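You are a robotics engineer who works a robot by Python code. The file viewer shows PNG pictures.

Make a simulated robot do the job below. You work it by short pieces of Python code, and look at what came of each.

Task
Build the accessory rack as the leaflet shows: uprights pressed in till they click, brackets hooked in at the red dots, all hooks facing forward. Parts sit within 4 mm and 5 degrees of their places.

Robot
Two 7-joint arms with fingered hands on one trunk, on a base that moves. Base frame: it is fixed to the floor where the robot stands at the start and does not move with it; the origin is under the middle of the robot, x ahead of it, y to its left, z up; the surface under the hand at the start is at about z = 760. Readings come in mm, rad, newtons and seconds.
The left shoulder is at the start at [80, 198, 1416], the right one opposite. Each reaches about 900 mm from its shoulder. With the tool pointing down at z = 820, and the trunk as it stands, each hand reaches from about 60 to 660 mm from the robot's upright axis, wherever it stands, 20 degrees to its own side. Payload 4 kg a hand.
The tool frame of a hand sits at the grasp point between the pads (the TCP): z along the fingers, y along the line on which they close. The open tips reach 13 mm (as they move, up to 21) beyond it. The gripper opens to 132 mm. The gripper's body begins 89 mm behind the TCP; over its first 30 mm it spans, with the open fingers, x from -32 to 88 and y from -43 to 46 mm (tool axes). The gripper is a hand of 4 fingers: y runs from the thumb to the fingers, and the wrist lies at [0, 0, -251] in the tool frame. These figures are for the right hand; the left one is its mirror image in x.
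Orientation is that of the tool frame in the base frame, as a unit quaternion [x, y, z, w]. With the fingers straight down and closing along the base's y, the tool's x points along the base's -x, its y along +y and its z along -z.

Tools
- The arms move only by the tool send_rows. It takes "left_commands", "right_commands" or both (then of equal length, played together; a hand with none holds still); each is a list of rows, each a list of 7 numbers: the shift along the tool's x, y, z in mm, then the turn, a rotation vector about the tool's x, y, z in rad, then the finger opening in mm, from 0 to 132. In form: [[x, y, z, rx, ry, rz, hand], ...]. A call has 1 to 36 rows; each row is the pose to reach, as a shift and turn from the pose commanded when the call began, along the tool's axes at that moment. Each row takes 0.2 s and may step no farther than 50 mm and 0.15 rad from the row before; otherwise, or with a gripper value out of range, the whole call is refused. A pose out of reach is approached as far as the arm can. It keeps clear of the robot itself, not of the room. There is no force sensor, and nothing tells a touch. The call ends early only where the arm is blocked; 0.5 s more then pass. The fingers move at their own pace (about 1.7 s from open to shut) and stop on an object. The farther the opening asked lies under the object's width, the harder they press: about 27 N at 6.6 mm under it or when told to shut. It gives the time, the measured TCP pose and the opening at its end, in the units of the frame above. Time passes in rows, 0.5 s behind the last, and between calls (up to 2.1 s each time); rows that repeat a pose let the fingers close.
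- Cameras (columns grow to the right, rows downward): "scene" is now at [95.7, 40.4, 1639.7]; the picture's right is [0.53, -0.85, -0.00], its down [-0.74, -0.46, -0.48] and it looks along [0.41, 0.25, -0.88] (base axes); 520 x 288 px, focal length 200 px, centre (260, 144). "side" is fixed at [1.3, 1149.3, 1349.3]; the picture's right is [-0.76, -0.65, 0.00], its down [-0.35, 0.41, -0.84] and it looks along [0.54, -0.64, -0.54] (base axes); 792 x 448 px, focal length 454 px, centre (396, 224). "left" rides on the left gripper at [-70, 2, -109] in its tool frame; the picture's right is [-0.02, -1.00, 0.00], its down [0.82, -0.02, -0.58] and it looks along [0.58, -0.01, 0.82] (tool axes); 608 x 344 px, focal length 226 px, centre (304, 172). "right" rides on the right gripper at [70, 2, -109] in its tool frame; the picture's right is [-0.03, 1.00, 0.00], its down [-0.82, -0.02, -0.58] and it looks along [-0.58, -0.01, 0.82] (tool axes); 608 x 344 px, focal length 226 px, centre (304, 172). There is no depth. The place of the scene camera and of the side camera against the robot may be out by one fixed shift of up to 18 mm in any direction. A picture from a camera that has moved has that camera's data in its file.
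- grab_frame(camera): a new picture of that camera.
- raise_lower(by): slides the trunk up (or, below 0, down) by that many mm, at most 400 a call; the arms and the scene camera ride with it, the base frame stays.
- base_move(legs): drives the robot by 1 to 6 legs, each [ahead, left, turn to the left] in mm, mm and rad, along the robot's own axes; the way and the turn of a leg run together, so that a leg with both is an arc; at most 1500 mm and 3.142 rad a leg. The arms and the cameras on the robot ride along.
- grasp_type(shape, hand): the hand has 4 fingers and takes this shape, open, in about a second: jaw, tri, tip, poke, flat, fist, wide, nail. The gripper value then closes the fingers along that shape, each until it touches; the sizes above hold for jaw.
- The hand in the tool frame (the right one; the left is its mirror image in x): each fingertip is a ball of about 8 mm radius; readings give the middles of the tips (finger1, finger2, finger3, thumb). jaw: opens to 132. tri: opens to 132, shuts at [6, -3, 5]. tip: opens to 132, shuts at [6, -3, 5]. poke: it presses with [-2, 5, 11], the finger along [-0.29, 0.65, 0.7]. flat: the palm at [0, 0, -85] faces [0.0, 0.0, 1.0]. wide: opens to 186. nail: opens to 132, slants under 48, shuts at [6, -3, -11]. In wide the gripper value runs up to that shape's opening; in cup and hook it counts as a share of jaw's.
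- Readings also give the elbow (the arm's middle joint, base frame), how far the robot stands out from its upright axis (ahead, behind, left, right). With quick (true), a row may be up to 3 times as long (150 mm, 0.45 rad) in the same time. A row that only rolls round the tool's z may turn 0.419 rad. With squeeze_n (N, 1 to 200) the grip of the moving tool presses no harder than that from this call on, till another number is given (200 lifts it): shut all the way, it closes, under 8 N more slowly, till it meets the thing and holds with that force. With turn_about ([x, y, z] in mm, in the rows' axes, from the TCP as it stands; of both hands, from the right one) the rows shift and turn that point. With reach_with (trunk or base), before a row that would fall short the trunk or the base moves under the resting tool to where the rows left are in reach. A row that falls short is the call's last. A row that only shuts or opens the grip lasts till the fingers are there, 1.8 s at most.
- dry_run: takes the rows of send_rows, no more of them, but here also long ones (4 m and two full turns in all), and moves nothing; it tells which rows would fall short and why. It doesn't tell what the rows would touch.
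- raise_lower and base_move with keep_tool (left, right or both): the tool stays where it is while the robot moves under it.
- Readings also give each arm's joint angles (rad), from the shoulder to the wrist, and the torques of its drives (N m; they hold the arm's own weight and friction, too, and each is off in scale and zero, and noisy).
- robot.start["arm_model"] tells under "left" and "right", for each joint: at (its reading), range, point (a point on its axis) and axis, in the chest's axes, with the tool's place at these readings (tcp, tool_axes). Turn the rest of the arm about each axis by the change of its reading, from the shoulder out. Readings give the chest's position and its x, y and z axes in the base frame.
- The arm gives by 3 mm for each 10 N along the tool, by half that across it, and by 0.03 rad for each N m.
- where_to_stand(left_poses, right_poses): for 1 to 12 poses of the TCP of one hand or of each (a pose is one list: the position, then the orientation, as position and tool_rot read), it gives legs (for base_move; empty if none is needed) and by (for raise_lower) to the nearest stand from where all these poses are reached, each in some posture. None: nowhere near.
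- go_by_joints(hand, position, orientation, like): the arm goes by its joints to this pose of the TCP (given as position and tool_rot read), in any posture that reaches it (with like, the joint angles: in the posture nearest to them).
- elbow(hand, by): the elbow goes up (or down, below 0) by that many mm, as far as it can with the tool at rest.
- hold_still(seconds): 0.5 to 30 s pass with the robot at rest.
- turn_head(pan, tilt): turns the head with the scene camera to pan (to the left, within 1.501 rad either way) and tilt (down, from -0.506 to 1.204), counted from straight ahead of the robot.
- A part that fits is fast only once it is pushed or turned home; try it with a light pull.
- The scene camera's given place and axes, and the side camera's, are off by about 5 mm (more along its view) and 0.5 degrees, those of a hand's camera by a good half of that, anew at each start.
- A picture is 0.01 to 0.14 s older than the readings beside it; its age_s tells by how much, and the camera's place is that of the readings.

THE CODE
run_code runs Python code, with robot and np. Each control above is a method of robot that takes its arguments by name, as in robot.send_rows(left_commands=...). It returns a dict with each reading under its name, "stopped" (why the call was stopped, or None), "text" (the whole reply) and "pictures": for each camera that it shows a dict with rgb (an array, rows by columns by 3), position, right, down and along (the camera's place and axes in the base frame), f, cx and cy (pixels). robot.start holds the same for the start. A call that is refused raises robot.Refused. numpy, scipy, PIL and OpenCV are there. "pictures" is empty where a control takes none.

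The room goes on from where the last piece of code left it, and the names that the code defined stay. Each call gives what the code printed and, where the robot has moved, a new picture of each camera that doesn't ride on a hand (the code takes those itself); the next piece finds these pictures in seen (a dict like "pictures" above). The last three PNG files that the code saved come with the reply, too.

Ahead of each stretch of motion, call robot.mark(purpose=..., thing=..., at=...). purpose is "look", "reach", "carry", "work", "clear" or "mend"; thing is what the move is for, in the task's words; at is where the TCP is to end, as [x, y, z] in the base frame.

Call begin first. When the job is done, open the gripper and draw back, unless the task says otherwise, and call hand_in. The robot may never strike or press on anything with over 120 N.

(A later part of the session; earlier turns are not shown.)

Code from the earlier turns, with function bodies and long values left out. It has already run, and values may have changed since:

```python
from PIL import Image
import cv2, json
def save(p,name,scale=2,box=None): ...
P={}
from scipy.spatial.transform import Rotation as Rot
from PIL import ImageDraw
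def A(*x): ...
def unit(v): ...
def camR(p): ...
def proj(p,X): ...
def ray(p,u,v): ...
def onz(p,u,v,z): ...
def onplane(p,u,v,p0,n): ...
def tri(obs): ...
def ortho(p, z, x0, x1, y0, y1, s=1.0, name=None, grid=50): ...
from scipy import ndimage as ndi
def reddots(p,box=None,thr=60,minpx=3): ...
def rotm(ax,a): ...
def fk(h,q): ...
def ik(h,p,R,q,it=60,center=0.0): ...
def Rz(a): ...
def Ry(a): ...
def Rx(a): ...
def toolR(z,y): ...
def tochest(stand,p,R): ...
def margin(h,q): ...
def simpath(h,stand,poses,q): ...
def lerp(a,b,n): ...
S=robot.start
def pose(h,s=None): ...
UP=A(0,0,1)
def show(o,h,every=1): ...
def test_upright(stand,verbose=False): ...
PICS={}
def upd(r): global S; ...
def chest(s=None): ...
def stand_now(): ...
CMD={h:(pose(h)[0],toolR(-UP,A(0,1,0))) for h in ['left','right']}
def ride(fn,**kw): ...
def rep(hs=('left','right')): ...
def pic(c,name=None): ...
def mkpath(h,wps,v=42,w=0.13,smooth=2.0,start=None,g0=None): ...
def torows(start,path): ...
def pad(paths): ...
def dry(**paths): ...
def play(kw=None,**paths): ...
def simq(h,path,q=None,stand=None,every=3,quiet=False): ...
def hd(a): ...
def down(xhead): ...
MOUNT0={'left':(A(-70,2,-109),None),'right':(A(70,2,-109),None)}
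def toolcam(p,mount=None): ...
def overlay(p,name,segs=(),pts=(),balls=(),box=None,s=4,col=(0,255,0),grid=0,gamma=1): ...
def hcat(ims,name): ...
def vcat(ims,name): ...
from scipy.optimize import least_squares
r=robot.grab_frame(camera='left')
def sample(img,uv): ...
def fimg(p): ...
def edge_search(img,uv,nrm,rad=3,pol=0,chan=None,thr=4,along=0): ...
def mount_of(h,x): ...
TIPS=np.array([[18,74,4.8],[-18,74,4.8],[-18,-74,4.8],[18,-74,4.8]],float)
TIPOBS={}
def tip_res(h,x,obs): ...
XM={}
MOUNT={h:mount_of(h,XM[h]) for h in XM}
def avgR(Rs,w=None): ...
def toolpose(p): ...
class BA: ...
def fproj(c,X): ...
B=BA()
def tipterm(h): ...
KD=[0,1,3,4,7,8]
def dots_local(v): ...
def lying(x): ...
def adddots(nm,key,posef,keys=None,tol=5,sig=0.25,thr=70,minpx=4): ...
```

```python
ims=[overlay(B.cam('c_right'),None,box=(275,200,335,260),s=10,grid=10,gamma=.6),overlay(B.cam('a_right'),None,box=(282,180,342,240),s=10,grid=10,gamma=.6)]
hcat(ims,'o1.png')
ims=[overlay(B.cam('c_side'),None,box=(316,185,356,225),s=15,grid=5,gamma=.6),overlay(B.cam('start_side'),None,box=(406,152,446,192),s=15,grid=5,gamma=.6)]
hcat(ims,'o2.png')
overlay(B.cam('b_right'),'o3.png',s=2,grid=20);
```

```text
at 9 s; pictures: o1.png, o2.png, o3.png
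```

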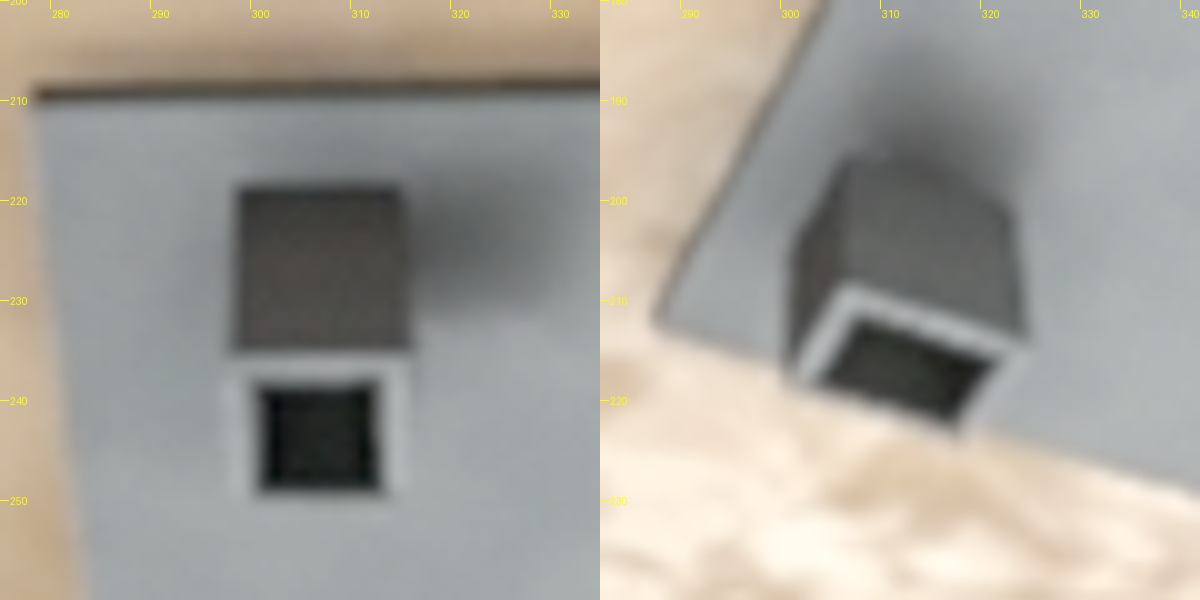

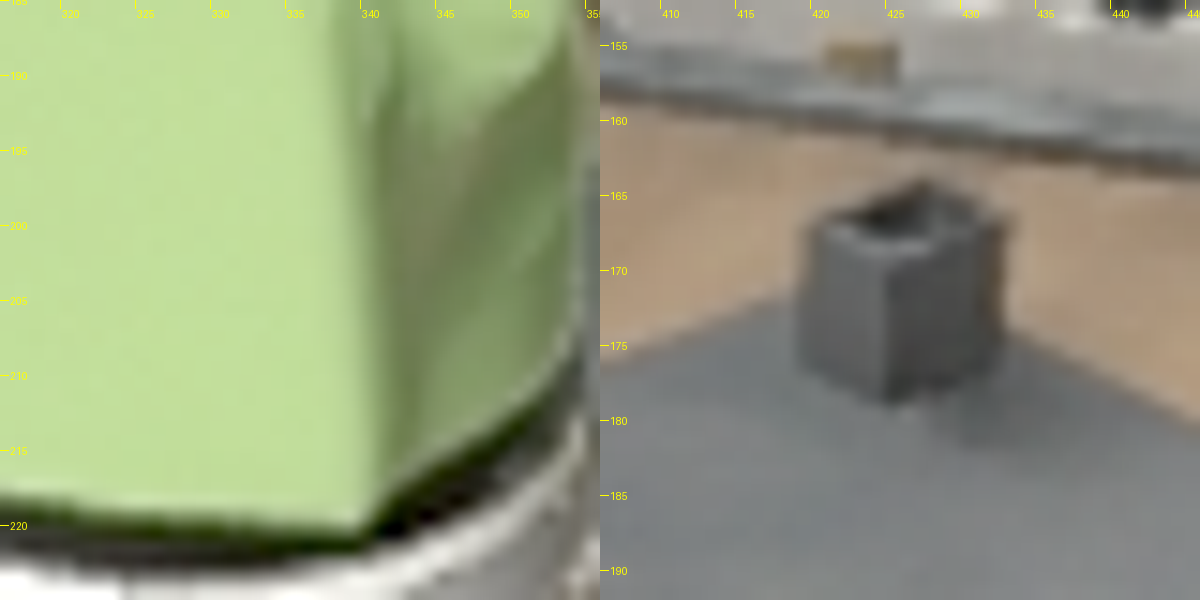

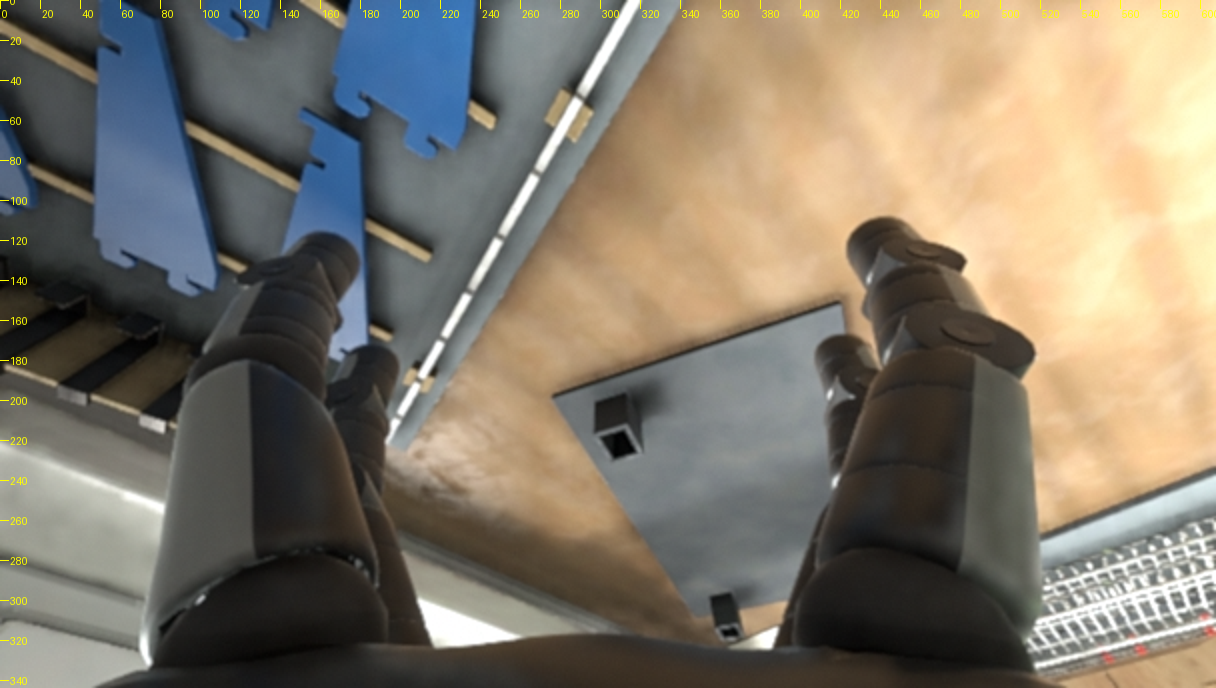

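```python
def handmask(p,grow=3):
    c=p['cam']
    if c not in('left','right'): return np.zeros(p['rgb'].shape[:2],bool)
    tc=toolcam(p,MOUNT);m=np.zeros(p['rgb'].shape[:2],np.uint8);m[314:]=1
    for f in p['state'][c+'_fingertips']:
        f=A(f);sy=np.sign(f[1]) or 1;w=abs(f[1])
        k1=A(f[0],sy*(0.62*w+24),-16);k2=A(f[0],sy*(0.42*w+36),-42);k3=A(f[0],sy*32,-92)
        for a,b,ra,rb in [(f,k1,8.5,11),(k1,k2,11,13),(k2,k3,13,14)]:
            for t in np.linspace(0,1,12):
                X=a+(b-a)*t;zz=(X-tc['position'])@tc['along']
                if zz<15: continue
                u,v=proj(tc,X)[0];L=np.linalg.norm(X-tc['position'])
                cv2.circle(m,(int(u),int(v)),int((ra+(rb-ra)*t)*225.8/zz*(L/zz)**.5+grow),1,-1)
    return m>0
def box_hit(o,X,boxes,eps=0.6):
    hit=np.zeros(len(X),bool)
    for t,R,lo,hi in boxes:
        oo=(o-t)@R;d=(X-t)@R-oo;d=np.where(abs(d)<1e-9,1e-9,d)
        t1=(A(lo)+eps-oo)/d;t2=(A(hi)-eps-oo)/d
        tn=np.minimum(t1,t2).max(1);tf=np.maximum(t1,t2).min(1)
        hit|=(tn<tf)&(tn<1)&(tf>0)
    return hit
EDG={}
def addedges(nm,name,segf,keys,rad=2,step=3,sig=0.5,boxes=(),pol=None,thr=5,sel=None,usemask=True,excl=(),chan=None,end=1.5,neff=6,along=1,Bx=None):
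    b=Bx or B;ck=b.ckeys(nm);c=b.cam(nm);p=PICS[nm];SG=np.array(segf(b.v));I=[];UV=[];W=[]
    if usemask and '_m' not in p: p['_m']=handmask(p)
    Hh,Wd=p['rgb'].shape[:2]
    for i,(a,e) in enumerate(SG):
        if sel is not None and i not in sel: continue
        ts=np.linspace(0,1,800);X=a+(e-a)*ts[:,None];zz=(X-c['position'])@c['along'];X=X[zz>25]
        if len(X)<2: continue
        uv=fproj(c,X);sl=np.r_[0,np.cumsum(np.linalg.norm(np.diff(uv,axis=0),axis=1))]
        if sl[-1]<2*end+0.5: continue
        want=np.linspace(end,sl[-1]-end,max(2,int((sl[-1]-2*end)/step)+1));j=np.unique(np.searchsorted(sl,want).clip(0,len(sl)-1));tg=unit(uv[-1]-uv[0]);X=X[j];uv=uv[j]
        ok=(uv[:,0]>4)&(uv[:,0]<Wd-4)&(uv[:,1]>4)&(uv[:,1]<Hh-4)&~box_hit(c['position'],X,boxes)
        for bx in excl: ok&=~((uv[:,0]>bx[0])&(uv[:,0]<bx[2])&(uv[:,1]>bx[1])&(uv[:,1]<bx[3]))
        uv=uv[ok]
        if usemask and len(uv): uv=uv[~p['_m'][uv[:,1].astype(int),uv[:,0].astype(int)]]
        if not len(uv): continue
        n=np.tile(A(-tg[1],tg[0]),(len(uv),1));pl=0 if pol is None else (pol if np.isscalar(pol) else pol.get(i,0))
        o,st=edge_search(fimg(p),uv,n,rad,pl,chan,thr,along);k=~np.isnan(o)
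        if k.sum(): I+=[i]*k.sum();UV+=list(uv[k]+o[k,None]*n[k]);W+=[min(1,np.sqrt(neff/k.sum()))]*k.sum()
    I=np.array(I,int);UV=np.array(UV).reshape(-1,2);W=np.array(W);EDG[(nm,name)]=(I,UV,segf)
    if len(I)==0:
        b.terms=[t for t in b.terms if t[0]!=f'{name}@{nm}'];return 0
    D=np.c_[(UV[:,0]-c['cx'])/c['f'],(UV[:,1]-c['cy'])/c['f'],np.ones(len(UV))]
    def fn(v):
        cc=b.cam(nm,v);Q=(np.array(segf(v))-cc['position'])@cc['M'].T;N=np.cross(Q[:,0],Q[:,1]);N/=np.linalg.norm(N[:,:2],axis=1)[:,None]+1e-12
        return (N[I]*D).sum(1)*cc['f']*W/sig
    fn.c=1.0
    b.term(f'{name}@{nm}',ck+list(keys),fn);return len(I)
def showfit(nm,names,fn=None,box=None,s=4,gamma=.7,extra=(),Bx=None,pts=()):
    b=Bx or B;c=b.cam(nm);segs=list(extra)
    for name in names: segs+=[tuple(x) for x in EDG[(nm,name)][2](b.v)]
    im=overlay(c,None,segs=segs,box=box,s=s,gamma=gamma,grid=20 if s<7 else 10,pts=pts);d=ImageDraw.Draw(im);o=A(box[:2]) if box else A(0,0)
    for name in names:
        for u,v in (EDG[(nm,name)][1]-o)*s: d.ellipse([u-1,v-1,u+1,v+1],fill=(255,0,255))
    if fn: im.save(fn)
    return im
def rect(x0,x1,y0,y1,z):
    c=[(x0,y0,z),(x0,y1,z),(x1,y1,z),(x1,y0,z)];return [(c[i],c[(i+1)%4]) for i in range(4)] # front, left, back, right
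def xf(T,X): return np.array(X,float)@T[1].T+T[0]
def rackT(v,k='base'): return v[k][:3],Rz(v[k][3])
B.add('base',[720,352,764,-0.183],[30,30,10,.1]);B.add('bdim',[168,30,178,4],[20,20,20,1]);B.add('sock',[150,13.5,16,3,30],[10,3,3,1,8])
def plate_segs(v,k='base'):
    f,b,w,t=v['bdim'];return xf(rackT(v,k),rect(-f,b,-w,w,0))
def sock_segs(v,k='base'):
    sp,a,b,wl,hh=v['sock'];o=[]
    for y in(-sp,sp):
        o+=rect(-a,a,y-b,y+b,hh)+rect(-a+wl,a-wl,y-b+wl,y+b-wl,hh)+rect(-a,a,y-b,y+b,0)+[((sx*a,y+sy*b,0),(sx*a,y+sy*b,hh)) for sx,sy in[(-1,-1),(-1,1),(1,1),(1,-1)]]
    return xf(rackT(v,k),o)
def sock_boxes(v,k='base'):
    sp,a,b,wl,hh=v['sock'];return [(*rackT(v,k),(-a,y-b,-2),(a,y+b,hh)) for y in(-sp,sp)]
def corners(v,idx): return plate_segs(v)[idx,0]  # 0 front right,1 front left,2 back left,3 back right
def sockc(v,idx):
    sp,a,b,wl,hh=v['sock'];return xf(rackT(v),[(0,s*sp,hh) for s in idx])
K=['base','bdim','sock']
B.points('m1','c_right',K,lambda v:np.r_[corners(v,[3]),sockc(v,[-1])],[(278.3,210),(306.8,243.6)],1)
B.points('m2','a_right',K,lambda v:np.r_[corners(v,[0,1,3]),sockc(v,[-1])],[(344.5,108),(538.5,196),(287.3,212.3),(312.7,216.7)],1)
B.points('m3','b_right',K,lambda v:np.r_[corners(v,[0,3]),sockc(v,[-1,1])],[(420,152),(276,198.3),(310,221),(364.5,315.7)],1)
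B.points('m4','start_side',K,lambda v:np.r_[corners(v,[0,1]),sockc(v,[-1,1])],[(474.5,195.2),(364,243),(426.2,166.5),(335.8,199)],1)
B.points('m5','a_left',K,lambda v:corners(v,[0]),[(570,127)],1)
B.solve();B.pr(*K)
def fitbase(rad):
    for nm in ['a_right','b_right','c_right']:
        addedges(nm,'plate',plate_segs,K,rad=rad,boxes=sock_boxes(B.v),sel=[2] if nm=='c_right' else [1,2],sig=.4)
        addedges(nm,'sock',sock_segs,K,rad=rad,step=2,boxes=sock_boxes(B.v),sig=.5,thr=7)
    addedges('start_side','plate',plate_segs,K,rad=rad,boxes=sock_boxes(B.v),sel=[2,3],excl=[(300,180,330,240)],sig=.4)
    addedges('start_side','sock',sock_segs,K,rad=rad,step=2,boxes=sock_boxes(B.v),sig=.6)
    B.solve()
fitbase(2);fitbase(1.5);B.pr(*K,'m_left','m_right','m_side','U1')
vcat([hcat([showfit('c_right',['plate','sock'],box=(275,200,335,260),s=8),showfit('a_right',['plate','sock'],box=(282,180,342,240),s=8),showfit('b_right',['plate','sock'],box=(272,180,332,240),s=8)],None),
 hcat([showfit('b_right',['plate','sock'],box=(335,280,395,340),s=8),showfit('start_side',['plate','sock'],box=(306,180,366,240),s=8),showfit('start_side',['plate','sock'],box=(400,145,460,205),s=8)],None)],'o1.png');
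```

```text
{'tips_left': 0.12, 'tips_right': 0.17, 'dots_b_left_U1': 0.14, 'dots_b_left_U2': 1.26, 'dots_c_left_U1': 0.14, 'dots_c_left_U2': 0.13, 'dots_start_side_U1': 0.27, 'dots_start_side_U2': 0.21, 'm1': 0.28, 'm2': 0.31, 'm3': 0.4, 'm4': 0.29, 'm5': 0.44}
base [702.1134 355.2746 765.8935  -0.1949] +- [1.182  1.3063 1.4962 0.0038]
bdim [158.3438  38.7944 177.77     4.    ] +- [1.1372 1.3232 1.0057 1.    ]
sock [149.1367  13.5     16.       3.      33.0877] +- [1.2248 3.     3.     1.     1.3567]
{'tips_left': 0.13, 'tips_right': 0.17, 'dots_b_left_U1': 0.13, 'dots_b_left_U2': 1.26, 'dots_c_left_U1': 0.14, 'dots_c_left_U2': 0.13, 'dots_start_side_U1': 0.27, 'dots_start_side_U2': 0.21, 'm1': 0.54, 'm2': 0.48, 'm3': 0.58, 'm4': 0.46, 'm5': 0.97, 'plate@a_right': 0.18, 'sock@a_right': 1.05, 'plate@b_right': 0.34, 'sock@b_right': 1.38, 'plate@c_right': 0.32, 'sock@c_right': 1.15, 'plate@start_side': 0.16, 'sock@start_side': 1.13}
{'tips_left': 0.13, 'tips_right': 0.18, 'dots_b_left_U1': 0.13, 'dots_b_left_U2': 1.27, 'dots_c_left_U1': 0.14, 'dots_c_left_U2': 0.13, 'dots_start_side_U1': 0.27, 'dots_start_side_U2': 0.21, 'm1': 0.74, 'm2': 0.58, 'm3': 0.71, 'm4': 0.52, 'm5': 1.07, 'plate@a_right': 0.23, 'sock@a_right': 1.04, 'plate@b_right': 0.3, 'sock@b_right': 1.05, 'plate@c_right': 0.32, 'sock@c_right': 1.13, 'plate@start_side': 0.22, 'sock@start_side': 0.86}
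base [701.5527 356.5144 767.7291  -0.1923] +- [0.7261 0.6787 1.2728 0.002 ]
bdim [158.4265  38.9315 178.5719   4.    ] +- [0.7264 0.2699 0.5829 1.    ]
sock [149.7475  11.703   15.1709   2.3611  30.3061] +- [0.3459 0.0994 0.1309 0.1979 0.2612]
m_left [ 3.9465  2.694   2.4174  0.0016 -0.0007  0.004 ] +- [0.5735 0.4891 1.1194 0.0027 0.003  0.0019]
m_right [-2.678   1.1078  2.0049 -0.0008  0.0059 -0.0004] +- [0.491  0.4574 1.1181 0.0023 0.0019 0.002 ]
m_side [-12.0137  -3.8413   0.6382  -0.0022   0.0014  -0.0004] +- [2.8649 1.6098 2.6751 0.002  0.0022 0.0018]
U1 [279.0448 816.659  785.0002   0.2259] +- [0.9977 0.6521 1.4895 0.0022]
at 9 s; pictures: o1.png
```

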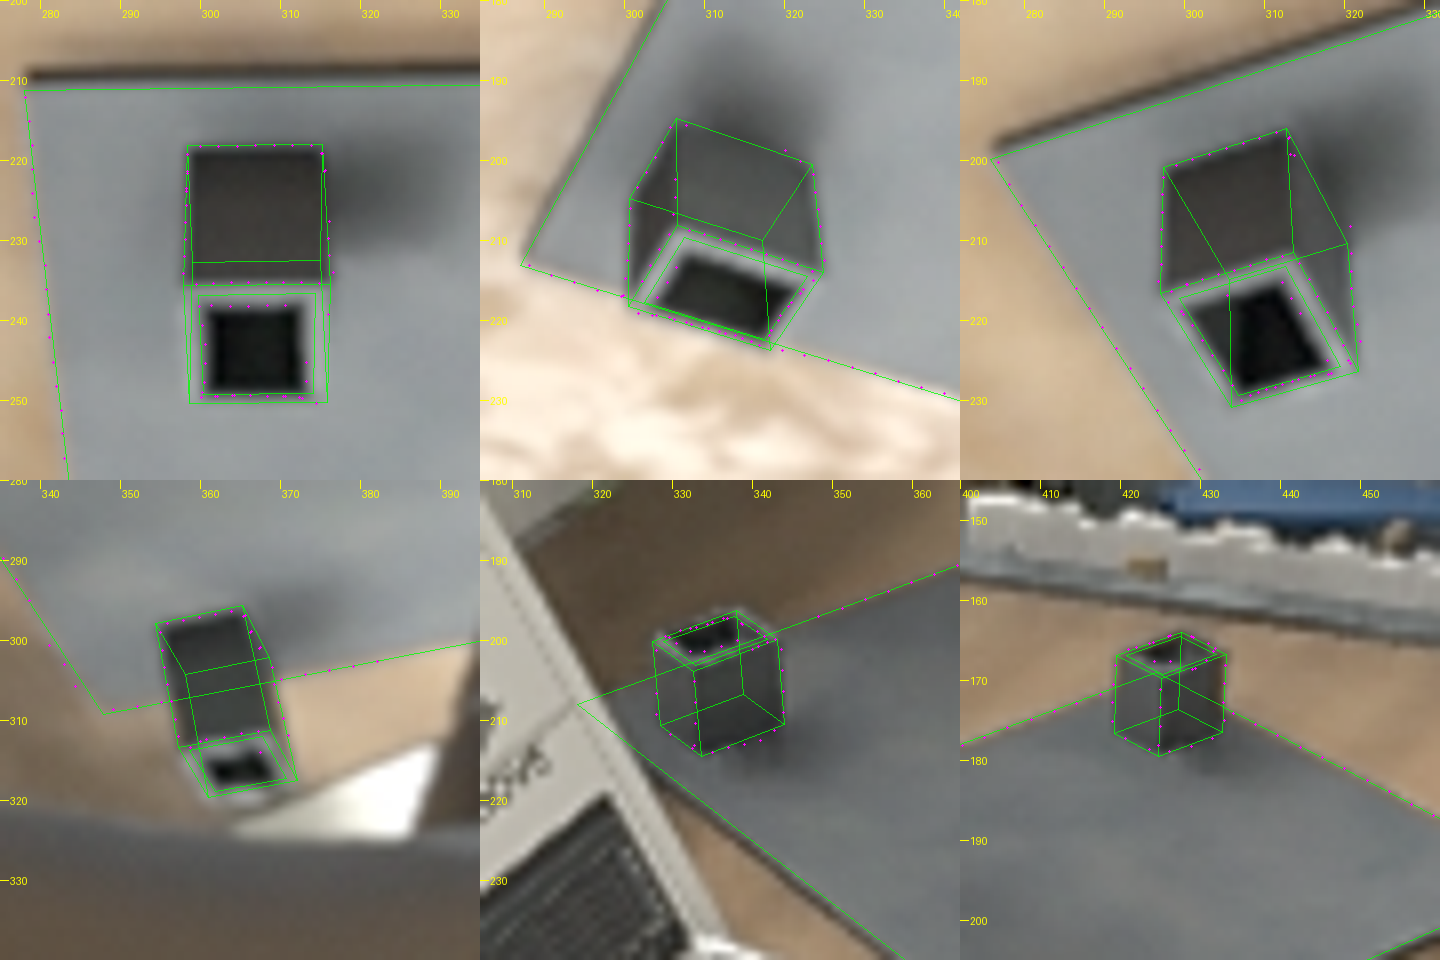

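```python
B.terms=[t for t in B.terms if t[0] not in('m1','m2','m3','m4','m5')]
B.add('sock',[150,12,15.8,3.2,30],[10,3,3,1,8])
def facing(c,X,n): return (c['position']-X)@n>0
def sock_sel(nm,k='base',which=(0,1)):
    c=B.cam(nm);T=rackT(B.v,k);sel=[];N=[-T[1][:,0],T[1][:,1],T[1][:,0],-T[1][:,1]];SG=sock_segs(B.v,k)
    for j in which:
        o=16*j;fc=[facing(c,SG[o+i].mean(0),N[i]) for i in range(4)]
        sel+=[o+4+i for i in range(4)]+[o+i for i in range(4) if fc[i]]+[o+8+i for i in range(4) if fc[i]]+[o+12+i for i in range(4) if fc[i]!=fc[i-1]]
    return sel
def fitbase(rad):
    for nm in ['a_right','b_right','c_right']:
        addedges(nm,'plate',plate_segs,K,rad=rad,boxes=sock_boxes(B.v),sel=[2] if nm=='c_right' else [1,2],sig=.4)
        addedges(nm,'sock',sock_segs,K,rad=rad,step=2,boxes=sock_boxes(B.v),sig=.5,thr=7,sel=sock_sel(nm))
    addedges('start_side','plate',plate_segs,K,rad=rad,boxes=sock_boxes(B.v),sel=[2,3],excl=[(300,180,330,240)],sig=.4)
    addedges('start_side','sock',sock_segs,K,rad=rad,step=2,boxes=sock_boxes(B.v),sig=.8,sel=sock_sel('start_side'))
    B.solve(verbose=False)
fitbase(1.75);fitbase(1.5)
B.add('udim',[12.5,16,66.5,274],[1,4,5,8]) # half width, depth, bottom below slot0, top above slot0
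def up_local(v):
    w,d,b,t=v['udim']
    return np.array([[(0,w,-b),(0,w,t)],[(0,-w,-b),(0,-w,t)],[(0,-w,-b),(0,w,-b)],[(0,-w,t),(0,w,t)],[(-d,w,-b),(-d,w,t)],[(-d,-w,-b),(-d,-w,t)],[(0,w,-b),(-d,w,-b)],[(0,-w,-b),(-d,-w,-b)],[(0,w,t),(-d,w,t)],[(0,-w,t),(-d,-w,t)],[(-d,-w,t),(-d,w,t)],[(-d,-w,-b),(-d,w,-b)]],float)
def up_box(v,T): w,d,b,t=v['udim'];return (*T,(-d,-w,-b),(0,w,t))
B.add('trayL',[222,838,768,0.2255,345,290],[20,20,10,.05,60,30]) # near-left corner, z, heading, length, width
def trayL_segs(v):
    x=v['trayL'];return xf((x[:3],Rz(x[3])),rect(0,x[4],-x[5],0,0))
pa=onz(B.cam('b_left'),720/2,430/2,768);pb=onz(B.cam('c_left'),290,203,768);print(pa,pb)
B.v['trayL'][:2]=pb[:2];B.v['trayL'][5]=np.linalg.norm(pa-pb)
for rad in (3,1.5):
    bx=[up_box(B.v,lying(B.v[k])) for k in('U1','U2')]
    for nm in ['b_left','c_left','start_side']:
        for k in ['U1','U2']:
            sel={'b_left':[1],'c_left':[0,1,2] if k=='U1' else [0,2],'start_side':[0,1,3,5,2] if k=='U1' else [0]}[nm]
            addedges(nm,k,lambda v,k=k:xf(lying(v[k]),up_local(v)),[k,'udim'],rad=rad,boxes=bx,sel=sel,sig=.5,thr=3)
    for nm,sel in [('start_left',[0]),('a_left',[0]),('b_left',[0,3]),('c_left',[0]),('start_side',[3])]:
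        addedges(nm,'trayL',trayL_segs,['trayL'],rad=rad,sel=sel,boxes=bx,sig=.6)
    B.solve(verbose=False)
B.pr(*K,'m_left','m_right','m_side','U1','U2','udim','trayL')
hcat([showfit('c_left',['U1','U2','trayL'],box=(270,100,400,230),s=5),showfit('b_left',['U1','U2','trayL'],box=(30,0,160,130),s=5)],'o1.png')
showfit('start_side',['U1','U2','trayL'],'o2.png',box=(230,280,500,440),s=5);
```

```text
[271.157 532.402 768.   ] [202.591 825.379 768.   ]
Traceback (most recent call last):
  File "code18", line 36, in <module>
    addedges(nm,'trayL',trayL_segs,['trayL'],rad=rad,sel=sel,boxes=bx,sig=.6)
    ~~~~~~~~^^^^^^^^^^^^^^^^^^^^^^^^^^^^^^^^^^^^^^^^^^^^^^^^^^^^^^^^^^^^^^^^^
  File "code17", line 27, in addedges
    if usemask and '_m' not in p: p['_m']=handmask(p)
                                          ~~~~~~~~^^^
  File "code17", line 6, in handmask
    for f in p['state'][c+'_fingertips']:
             ~^^^^^^^^^
KeyError: 'state'
at 9 s; pictures: none, as the robot has not moved
```

```python
for c in P: PICS['start_'+c]['state']={k:v for k,v in robot.start.items() if k not in('pictures','arm_model')}
for rad in (3,1.5):
    bx=[up_box(B.v,lying(B.v[k])) for k in('U1','U2')]
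    for nm in ['b_left','c_left','start_side']:
        for k in ['U1','U2']:
            sel={'b_left':[1],'c_left':[0,1,2] if k=='U1' else [0,2],'start_side':[0,1,3,5,2] if k=='U1' else [0]}[nm]
            addedges(nm,k,lambda v,k=k:xf(lying(v[k]),up_local(v)),[k,'udim'],rad=rad,boxes=bx,sel=sel,sig=.5,thr=3)
    for nm,sel in [('start_left',[0]),('a_left',[0]),('b_left',[0,3]),('c_left',[0]),('start_side',[3])]:
        addedges(nm,'trayL',trayL_segs,['trayL'],rad=rad,sel=sel,boxes=bx,sig=.6)
    B.solve(verbose=False)
B.pr(*K,'m_left','m_right','m_side','U1','U2','udim','trayL')
hcat([showfit('c_left',['U1','U2','trayL'],box=(270,100,400,230),s=5),showfit('b_left',['U1','U2','trayL'],box=(30,0,160,130),s=5)],'o1.png')
showfit('start_side',['U1','U2','trayL'],'o2.png',box=(230,280,500,440),s=5);
```

```text
base [701.4944 356.4688 768.8789  -0.1922] +- [0.7997 0.7662 1.3649 0.0023]
bdim [168.      38.5501 177.074    4.    ] +- [20.      0.2927  0.8947  1.    ]
sock [149.962   11.8512  15.4403   3.6202  31.0696] +- [0.4274 0.1152 0.151  0.1451 0.3163]
m_left [ 3.7088  2.2324  2.4435 -0.0012  0.0007  0.0049] +- [0.553  0.4923 1.1216 0.0026 0.0025 0.0019]
m_right [-2.504   1.0171  2.0156 -0.0012  0.0048 -0.0006] +- [0.5113 0.479  1.1276 0.0024 0.0021 0.0021]
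m_side [-15.3814  -3.2803  -0.2301  -0.0043   0.0035  -0.0026] +- [2.6904 1.7736 2.7656 0.0022 0.0022 0.0018]
U1 [278.2615 817.0538 784.2166   0.2245] +- [0.9515 0.6315 1.4407 0.0021]
U2 [284.1959 779.0744 784.1711   0.2239] +- [0.9109 0.6204 1.4221 0.0022]
udim [ 12.6578  18.8944  67.3014 269.1661] +- [0.102  0.6041 0.3786 1.5673]
trayL [204.5744 828.5331 771.0694   0.2283 345.     301.8751] +- [ 4.0666 16.2232  1.7551  0.0031 60.     16.6613]
at 9 s; pictures: o1.png, o2.png
```

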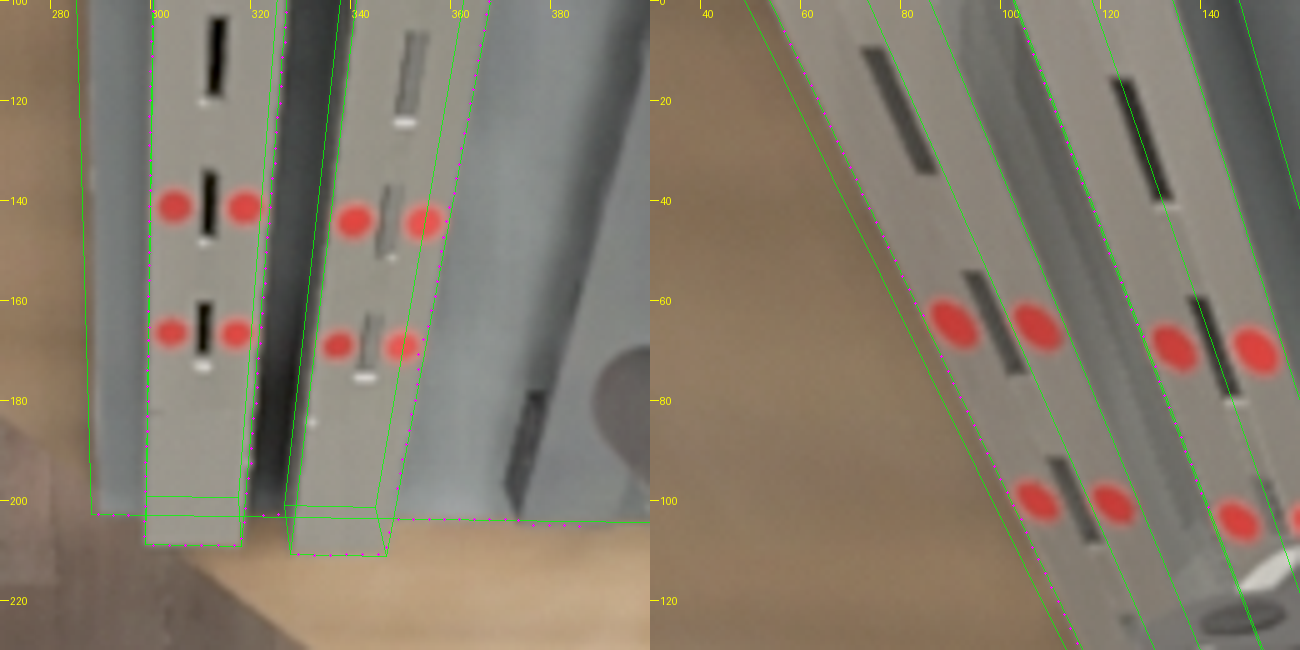

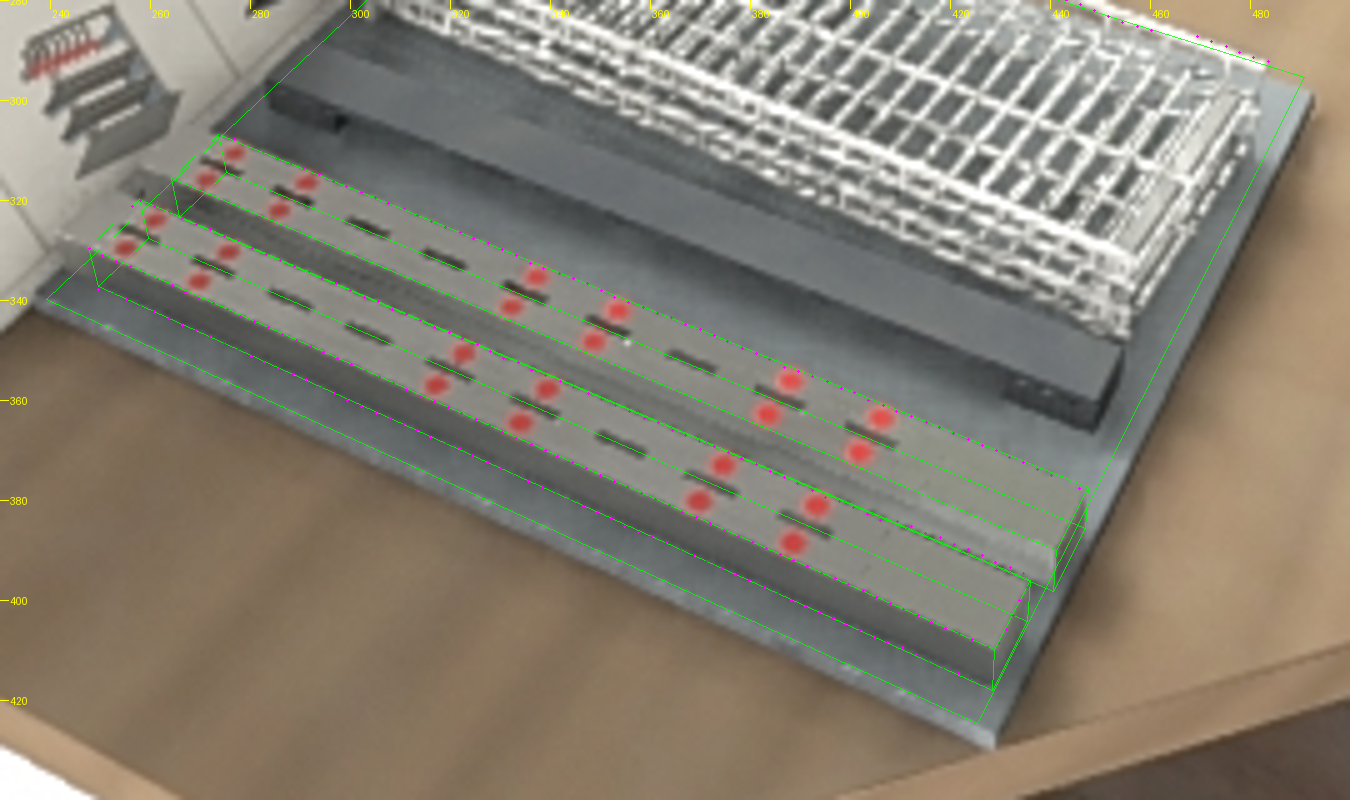

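```python
B.terms=[t for t in B.terms if t[0] not in('trayL@start_side','trayL@b_left')]
B.add('udim',[12.6,17,67,283],[1,4,5,8]);B.v['trayL'][2]=767
for rad in (2.5,1.5):
    bx=[up_box(B.v,lying(B.v[k])) for k in('U1','U2')]
    addedges('start_side','U1',lambda v:xf(lying(v['U1']),up_local(v)),['U1','udim'],rad=rad,boxes=bx,sel=[0,2,4,6],sig=.5,thr=3)
    addedges('start_side','U2',lambda v:xf(lying(v['U2']),up_local(v)),['U2','udim'],rad=rad,boxes=bx,sel=[1],sig=.5,thr=3)
    addedges('b_left','U1',lambda v:xf(lying(v['U1']),up_local(v)),['U1','udim'],rad=rad,boxes=bx,sel=[0],sig=.5,thr=3)
    addedges('c_left','U2',lambda v:xf(lying(v['U2']),up_local(v)),['U2','udim'],rad=rad,boxes=bx,sel=[1,2],sig=.5,thr=3)
    addedges('b_left','U2',lambda v:xf(lying(v['U2']),up_local(v)),['U2','udim'],rad=rad,boxes=bx,sel=[0],sig=.5,thr=3)
    for nm,sel in [('start_left',[0]),('a_left',[0]),('b_left',[0]),('c_left',[0])]:
        addedges(nm,'trayL',trayL_segs,['trayL'],rad=rad,sel=sel,boxes=bx,sig=.6)
    B.solve(verbose=False)
B.pr('base','m_left','m_side','U1','U2','udim','trayL')
MOUNT={h:mount_of(h,B.v['m_'+h]) for h in ('left','right')}
x=B.v['U1'];uU=hd(x[3]);vU=np.cross(UP,uU);RU=down(x[3]+np.pi)
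G1=x[:3]+uU*(125-67)+vU*2.5;print(G1)
robot.mark(purpose='reach',thing='upright',at=[G1[0],G1[1],782])
play(left=mkpath('left',[dict(p=[G1[0],G1[1],812],R=RU,g=28,v=22)]));rep(['left']);print(S['left_fingertips'])
pic('left','d_left');save(PICS['d_left'],'l.png',2)
```

```text
base [701.3452 356.2943 769.2623  -0.192 ] +- [0.802  0.7732 1.3764 0.0023]
m_left [ 3.838   2.2946  2.4726 -0.0009 -0.      0.0044] +- [0.5591 0.5127 1.1242 0.0027 0.0026 0.002 ]
m_side [-12.708   -3.142   -1.0377  -0.0046   0.0015  -0.0011] +- [2.9002 1.7854 2.7848 0.0022 0.0024 0.002 ]
U1 [278.9718 816.8599 785.095    0.2249] +- [0.9925 0.6536 1.4886 0.0023]
U2 [284.9031 778.9782 785.0996   0.2247] +- [0.9546 0.6311 1.4715 0.0023]
udim [ 12.78    17.      66.9433 283.    ] +- [0.1029 4.     0.3932 8.    ]
trayL [202.9185 833.4499 770.5841   0.2341 345.     290.    ] +- [ 5.0723 19.4607  2.2603  0.0043 60.     30.    ]
[334.954 832.23  785.095]
left at [335.8 833.  813.1] off [0.8 0.8 1.1] rot off [-0.     0.002  0.004] w 27.1 q [ 1.08  0.33  0.49  0.83  0.68 -2.04  1.16]
t 11.0 stand [ 180.5    126.7      0.247 1321.3  ]
[[-18.2, 17.3, 4.7], [18.4, 17.8, 3.6], [18.2, -18.4, 3.3], [-18.1, -20.8, 4.2]]
at 11 s; pictures: scene, side, l.png
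```

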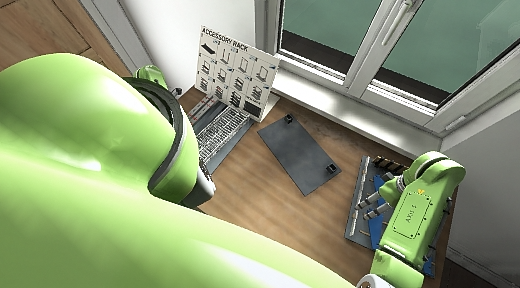

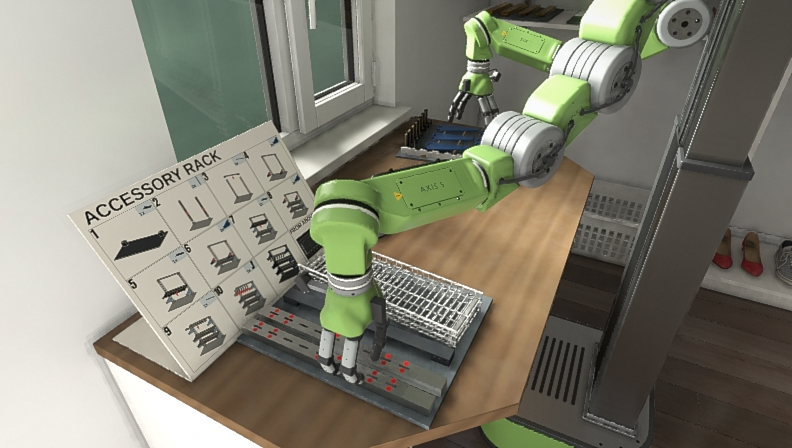

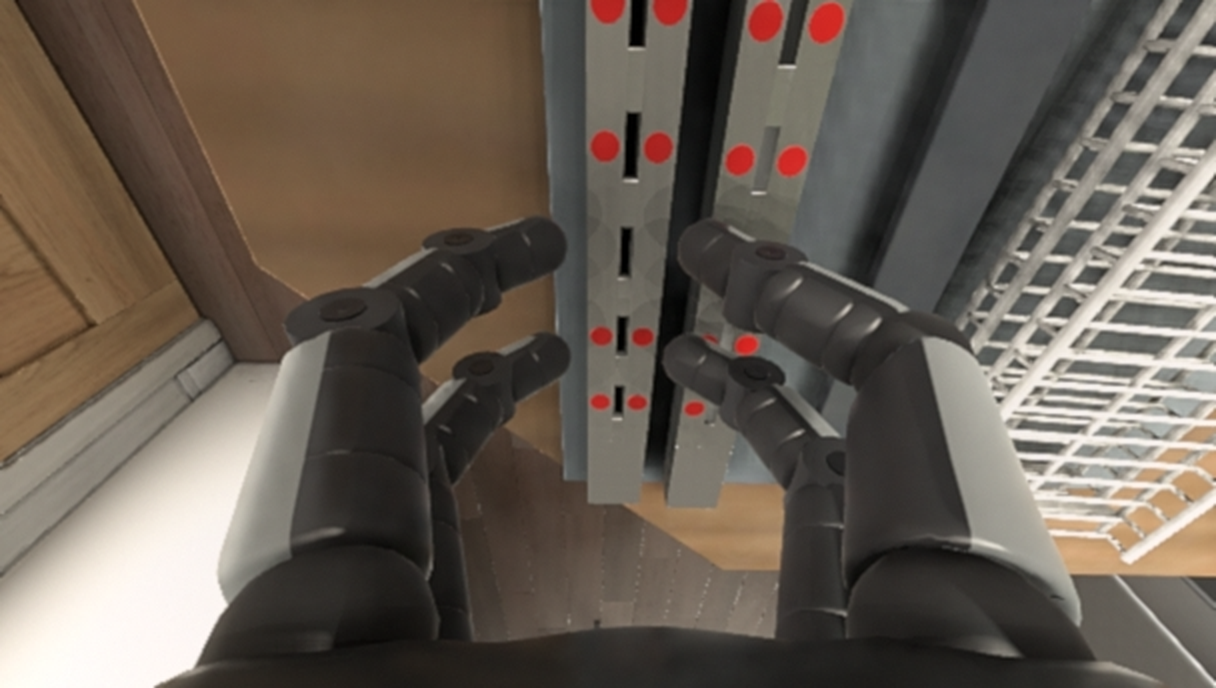

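```python
def tcam(nm): return toolcam(PICS[nm],MOUNT)
ex=A(1,0,0)
for nm,L in [('a_left',[(149.5,123.5),(128,163.5),(475.5,130)]),('c_left',[(164.5,123.5),(120,164),(454.5,129)]),('d_left',[(229,119),(171,155),(385.5,126.5)])]:
    print(nm,[onplane(tcam(nm),u,v,A(-27,0,0),ex).round(1) for u,v in L])
for u,v in [(240.5,184),(379,186)]: print(onplane(tcam('d_left'),u,v,A(9,0,0),ex).round(1))
bl=[(A(sx*18,sy*22,4.5),8) for sx in(1,-1) for sy in (1,-1)]
overlay(tcam('d_left'),'o1.png',balls=bl,box=(130,90,490,250),s=4,grid=20,gamma=.6)
pic('side','d_side');overlay(B.cam('d_side'),'o2.png',box=(290,250,420,400),s=7,gamma=.7)
for k in ['U1','U2']: adddots('d_left',k,lambda v,k=k:lying(v[k]),tol=4,minpx=25)
B.solve();B.pr('m_left','U1','U2','d_d_left')
```

```text
a_left [array([-27. ,  68.2, -18.1]), array([-27. ,  57.9, -48.3]), array([-27. , -68.9, -18.1])]
c_left [array([-27. ,  62.1, -17.8]), array([-27. ,  60.1, -48.6]), array([-27. , -60.3, -17.5])]
d_left [array([-27. ,  36.9, -11.6]), array([-27. ,  47.4, -42.8]), array([-27. , -31.2, -16.3])]
[  9.   36.7 -12.3]
[  9.  -37.2 -12. ]
{'tips_left': 0.13, 'tips_right': 0.19, 'dots_b_left_U1': 0.17, 'dots_b_left_U2': 1.24, 'dots_c_left_U1': 0.22, 'dots_c_left_U2': 0.12, 'dots_start_side_U1': 0.28, 'dots_start_side_U2': 0.25, 'plate@a_right': 0.29, 'sock@a_right': 0.73, 'plate@b_right': 0.29, 'sock@b_right': 0.83, 'plate@c_right': 0.34, 'sock@c_right': 0.69, 'plate@start_side': 0.24, 'sock@start_side': 0.54, 'U1@c_left': 0.11, 'U1@start_side': 0.33, 'U2@start_side': 0.17, 'U1@b_left': 0.22, 'U2@c_left': 0.14, 'U2@b_left': 0.2, 'trayL@start_left': 0.71, 'trayL@a_left': 0.35, 'trayL@b_left': 0.61, 'trayL@c_left': 0.5, 'dots_d_left_U1': 0.31, 'dots_d_left_U2': 0.14}
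m_left [ 3.899   2.3353  2.4195 -0.0006 -0.0007  0.0046] +- [0.5329 0.4636 1.118  0.0024 0.0021 0.0018]
U1 [279.2574 816.923  784.9908   0.2247] +- [0.8111 0.5036 1.3369 0.002 ]
U2 [285.1712 779.0127 784.9947   0.2247] +- [0.7806 0.513  1.3214 0.002 ]
d_d_left [-0.2735 -0.0399  0.1408 -0.0001  0.0001 -0.    ] +- [0.4048 0.4283 0.438  0.0016 0.0015 0.0012]
at 11 s; pictures: o1.png, o2.png
```

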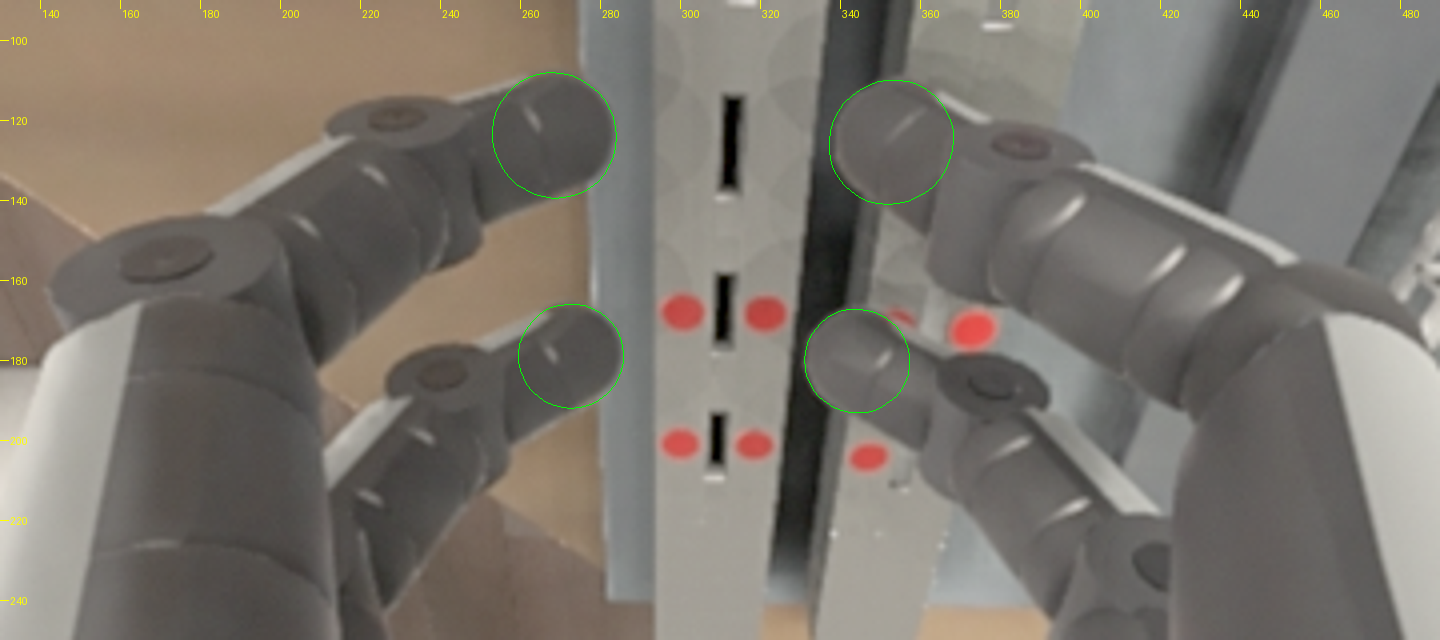

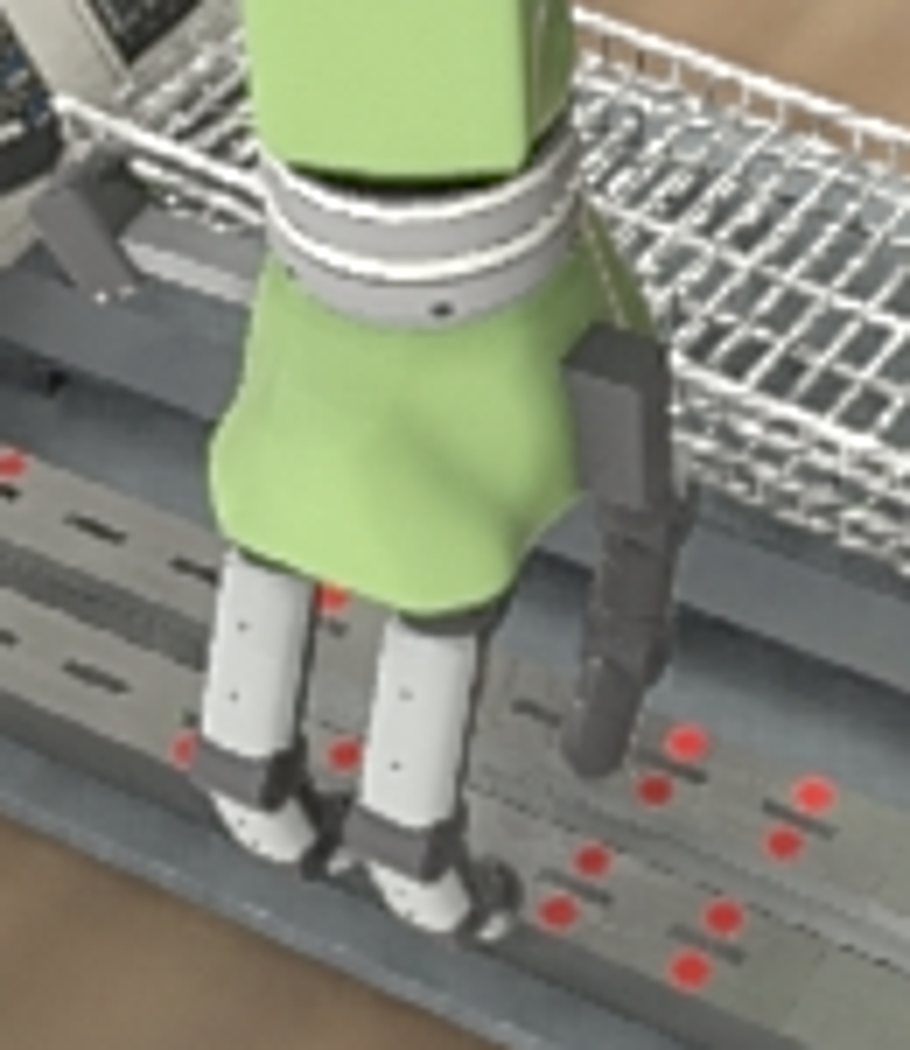

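```python
x=B.v['U1'];uU=hd(x[3]);vU=np.cross(UP,uU)
Gc=x[:3]+uU*(125-67)
off=B.tool('d_left')[0]-CMD['left'][0];print('off',off)
def at(lat,z): p=Gc+vU*lat;return A(p[0],p[1],z)-off*0.7
play(left=mkpath('left',[dict(p=at(3.0,795),v=9),dict(p=at(14,783),v=4)],smooth=1));rep(['left'])
save(pic('left','e_left'),'l1.png',2)
for k in ['U1','U2']:
    D=reddots(PICS['e_left'],thr=80,minpx=20)
print([onz(B.cam('e_left'),u,v,785).round(1) for u,v,n in D])
```

```text
off [-0.029 -0.07   1.003]
left at [332.  843.5 784.6] off [-0.7 -0.   2.3] rot off [-0.002  0.002  0.002] w 28.4 q [ 1.09  0.43  0.38  0.74  0.6  -1.89  1.07]
t 13.0 stand [ 180.4    126.4      0.247 1321.3  ]
[array([398.5, 862.2, 785. ]), array([401.8, 847.7, 785. ]), array([408.5, 814.8, 785. ]), array([411.9, 800.3, 785. ]), array([369.2, 856.3, 785. ]), array([372.2, 841.7, 785. ]), array([377.5, 807.7, 785. ]), array([380.8, 793.2, 785. ]), array([306.3, 843.5, 785. ]), array([309.3, 829. , 785. ]), array([319.2, 778.3, 785. ]), array([274.9, 837.2, 785. ]), array([277.8, 822.6, 785. ]), array([283.5, 786.4, 785. ])]
at 13 s; pictures: scene, side, l1.png
```

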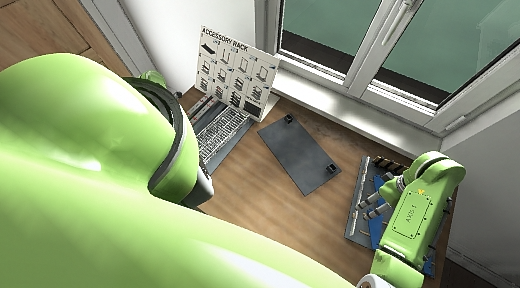

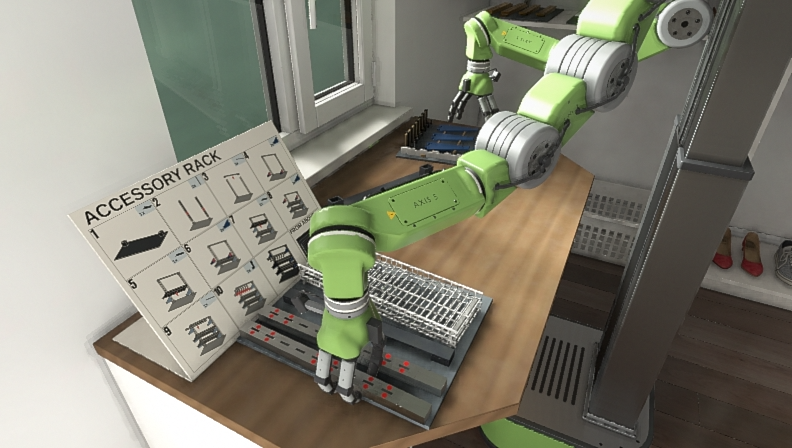

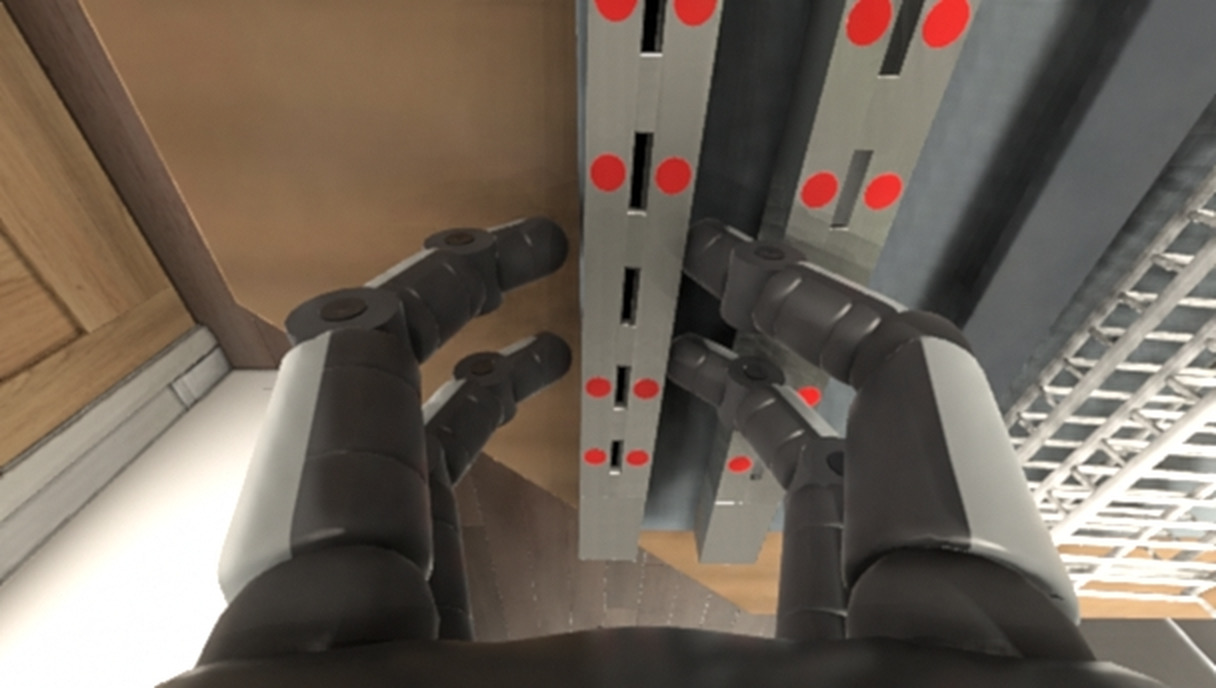

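```python
def inhand_dots(nm,T0,tol=12,minpx=15,prior=(10,.1)):
    tc=tcam(nm);tc['M']=camR(tc);D=reddots(PICS[nm],thr=70,minpx=minpx);L=dots_local(B.v);x=np.zeros(6)
    Tf=lambda x:(T0[0]+x[:3],Rot.from_rotvec(x[3:]).as_matrix()@T0[1])
    for tl in (tol,2):
        X=xf(Tf(x),L);uv=fproj(tc,X);idx=[];ob=[]
        for i,a in enumerate(uv):
            if (X[i]-tc['position'])@tc['along']<20: continue
            dd=np.linalg.norm(D[:,:2]-a,axis=1);j=np.argmin(dd)
            if dd[j]<tl and D[j,1]>12: idx.append(i);ob.append(D[j,:2])
        f=lambda x:np.r_[(fproj(tc,xf(Tf(x),L[idx]))-np.array(ob)).ravel()/.15,x[:3]/prior[0],x[3:]/prior[1]]
        s=least_squares(f,x,loss='soft_l1');x=s.x
    sd=np.sqrt(np.diag(np.linalg.inv(s.jac.T@s.jac)))
    print(nm,len(idx),'dots rms',(np.sqrt(np.mean(s.fun[:-6]**2))*.15).round(2),'t',Tf(x)[0].round(2),'rot',x[3:].round(4),'sd',sd.round(3));return Tf(x)
UIN=(A(58,0,-2),np.c_[A(0,0,-1),A(0,-1,0),A(-1,0,0)]);print(np.linalg.det(UIN[1]))
inhand_dots('e_left',UIN)
p,R=CMD['left']
play(left=[(p-A(0,0,.8),R,20),(p-A(0,0,.8),R,0)]);rep(['left']);print(S['left_fingertips'])
save(pic('left','f_left'),'l1.png',2);T=inhand_dots('f_left',UIN)
```

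```text
1.0
e_left 6 dots rms 0.04 t [57.38 -0.87 -0.46] rot [-0.007 -0.005  0.027] sd [0.139 0.064 0.122 0.009 0.004 0.001]
left at [332.4 844.2 783.1] off [-0.3  0.7  1.6] rot off [-0.     0.002  0.002] w 25.6 q [ 1.09  0.43  0.37  0.75  0.6  -1.88  1.07]
t 14.4 stand [ 180.5    127.       0.247 1321.3  ]
[[-17.8, 16.6, 2.9], [17.5, 17.3, 4.0], [17.5, -16.9, 3.5], [-18.2, -19.1, 3.5]]
f_left 6 dots rms 0.05 t [57.15  1.05 -2.65] rot [-0.009 -0.004  0.031] sd [0.139 0.067 0.123 0.009 0.004 0.001]
at 14 s; pictures: scene, side, l1.png
```

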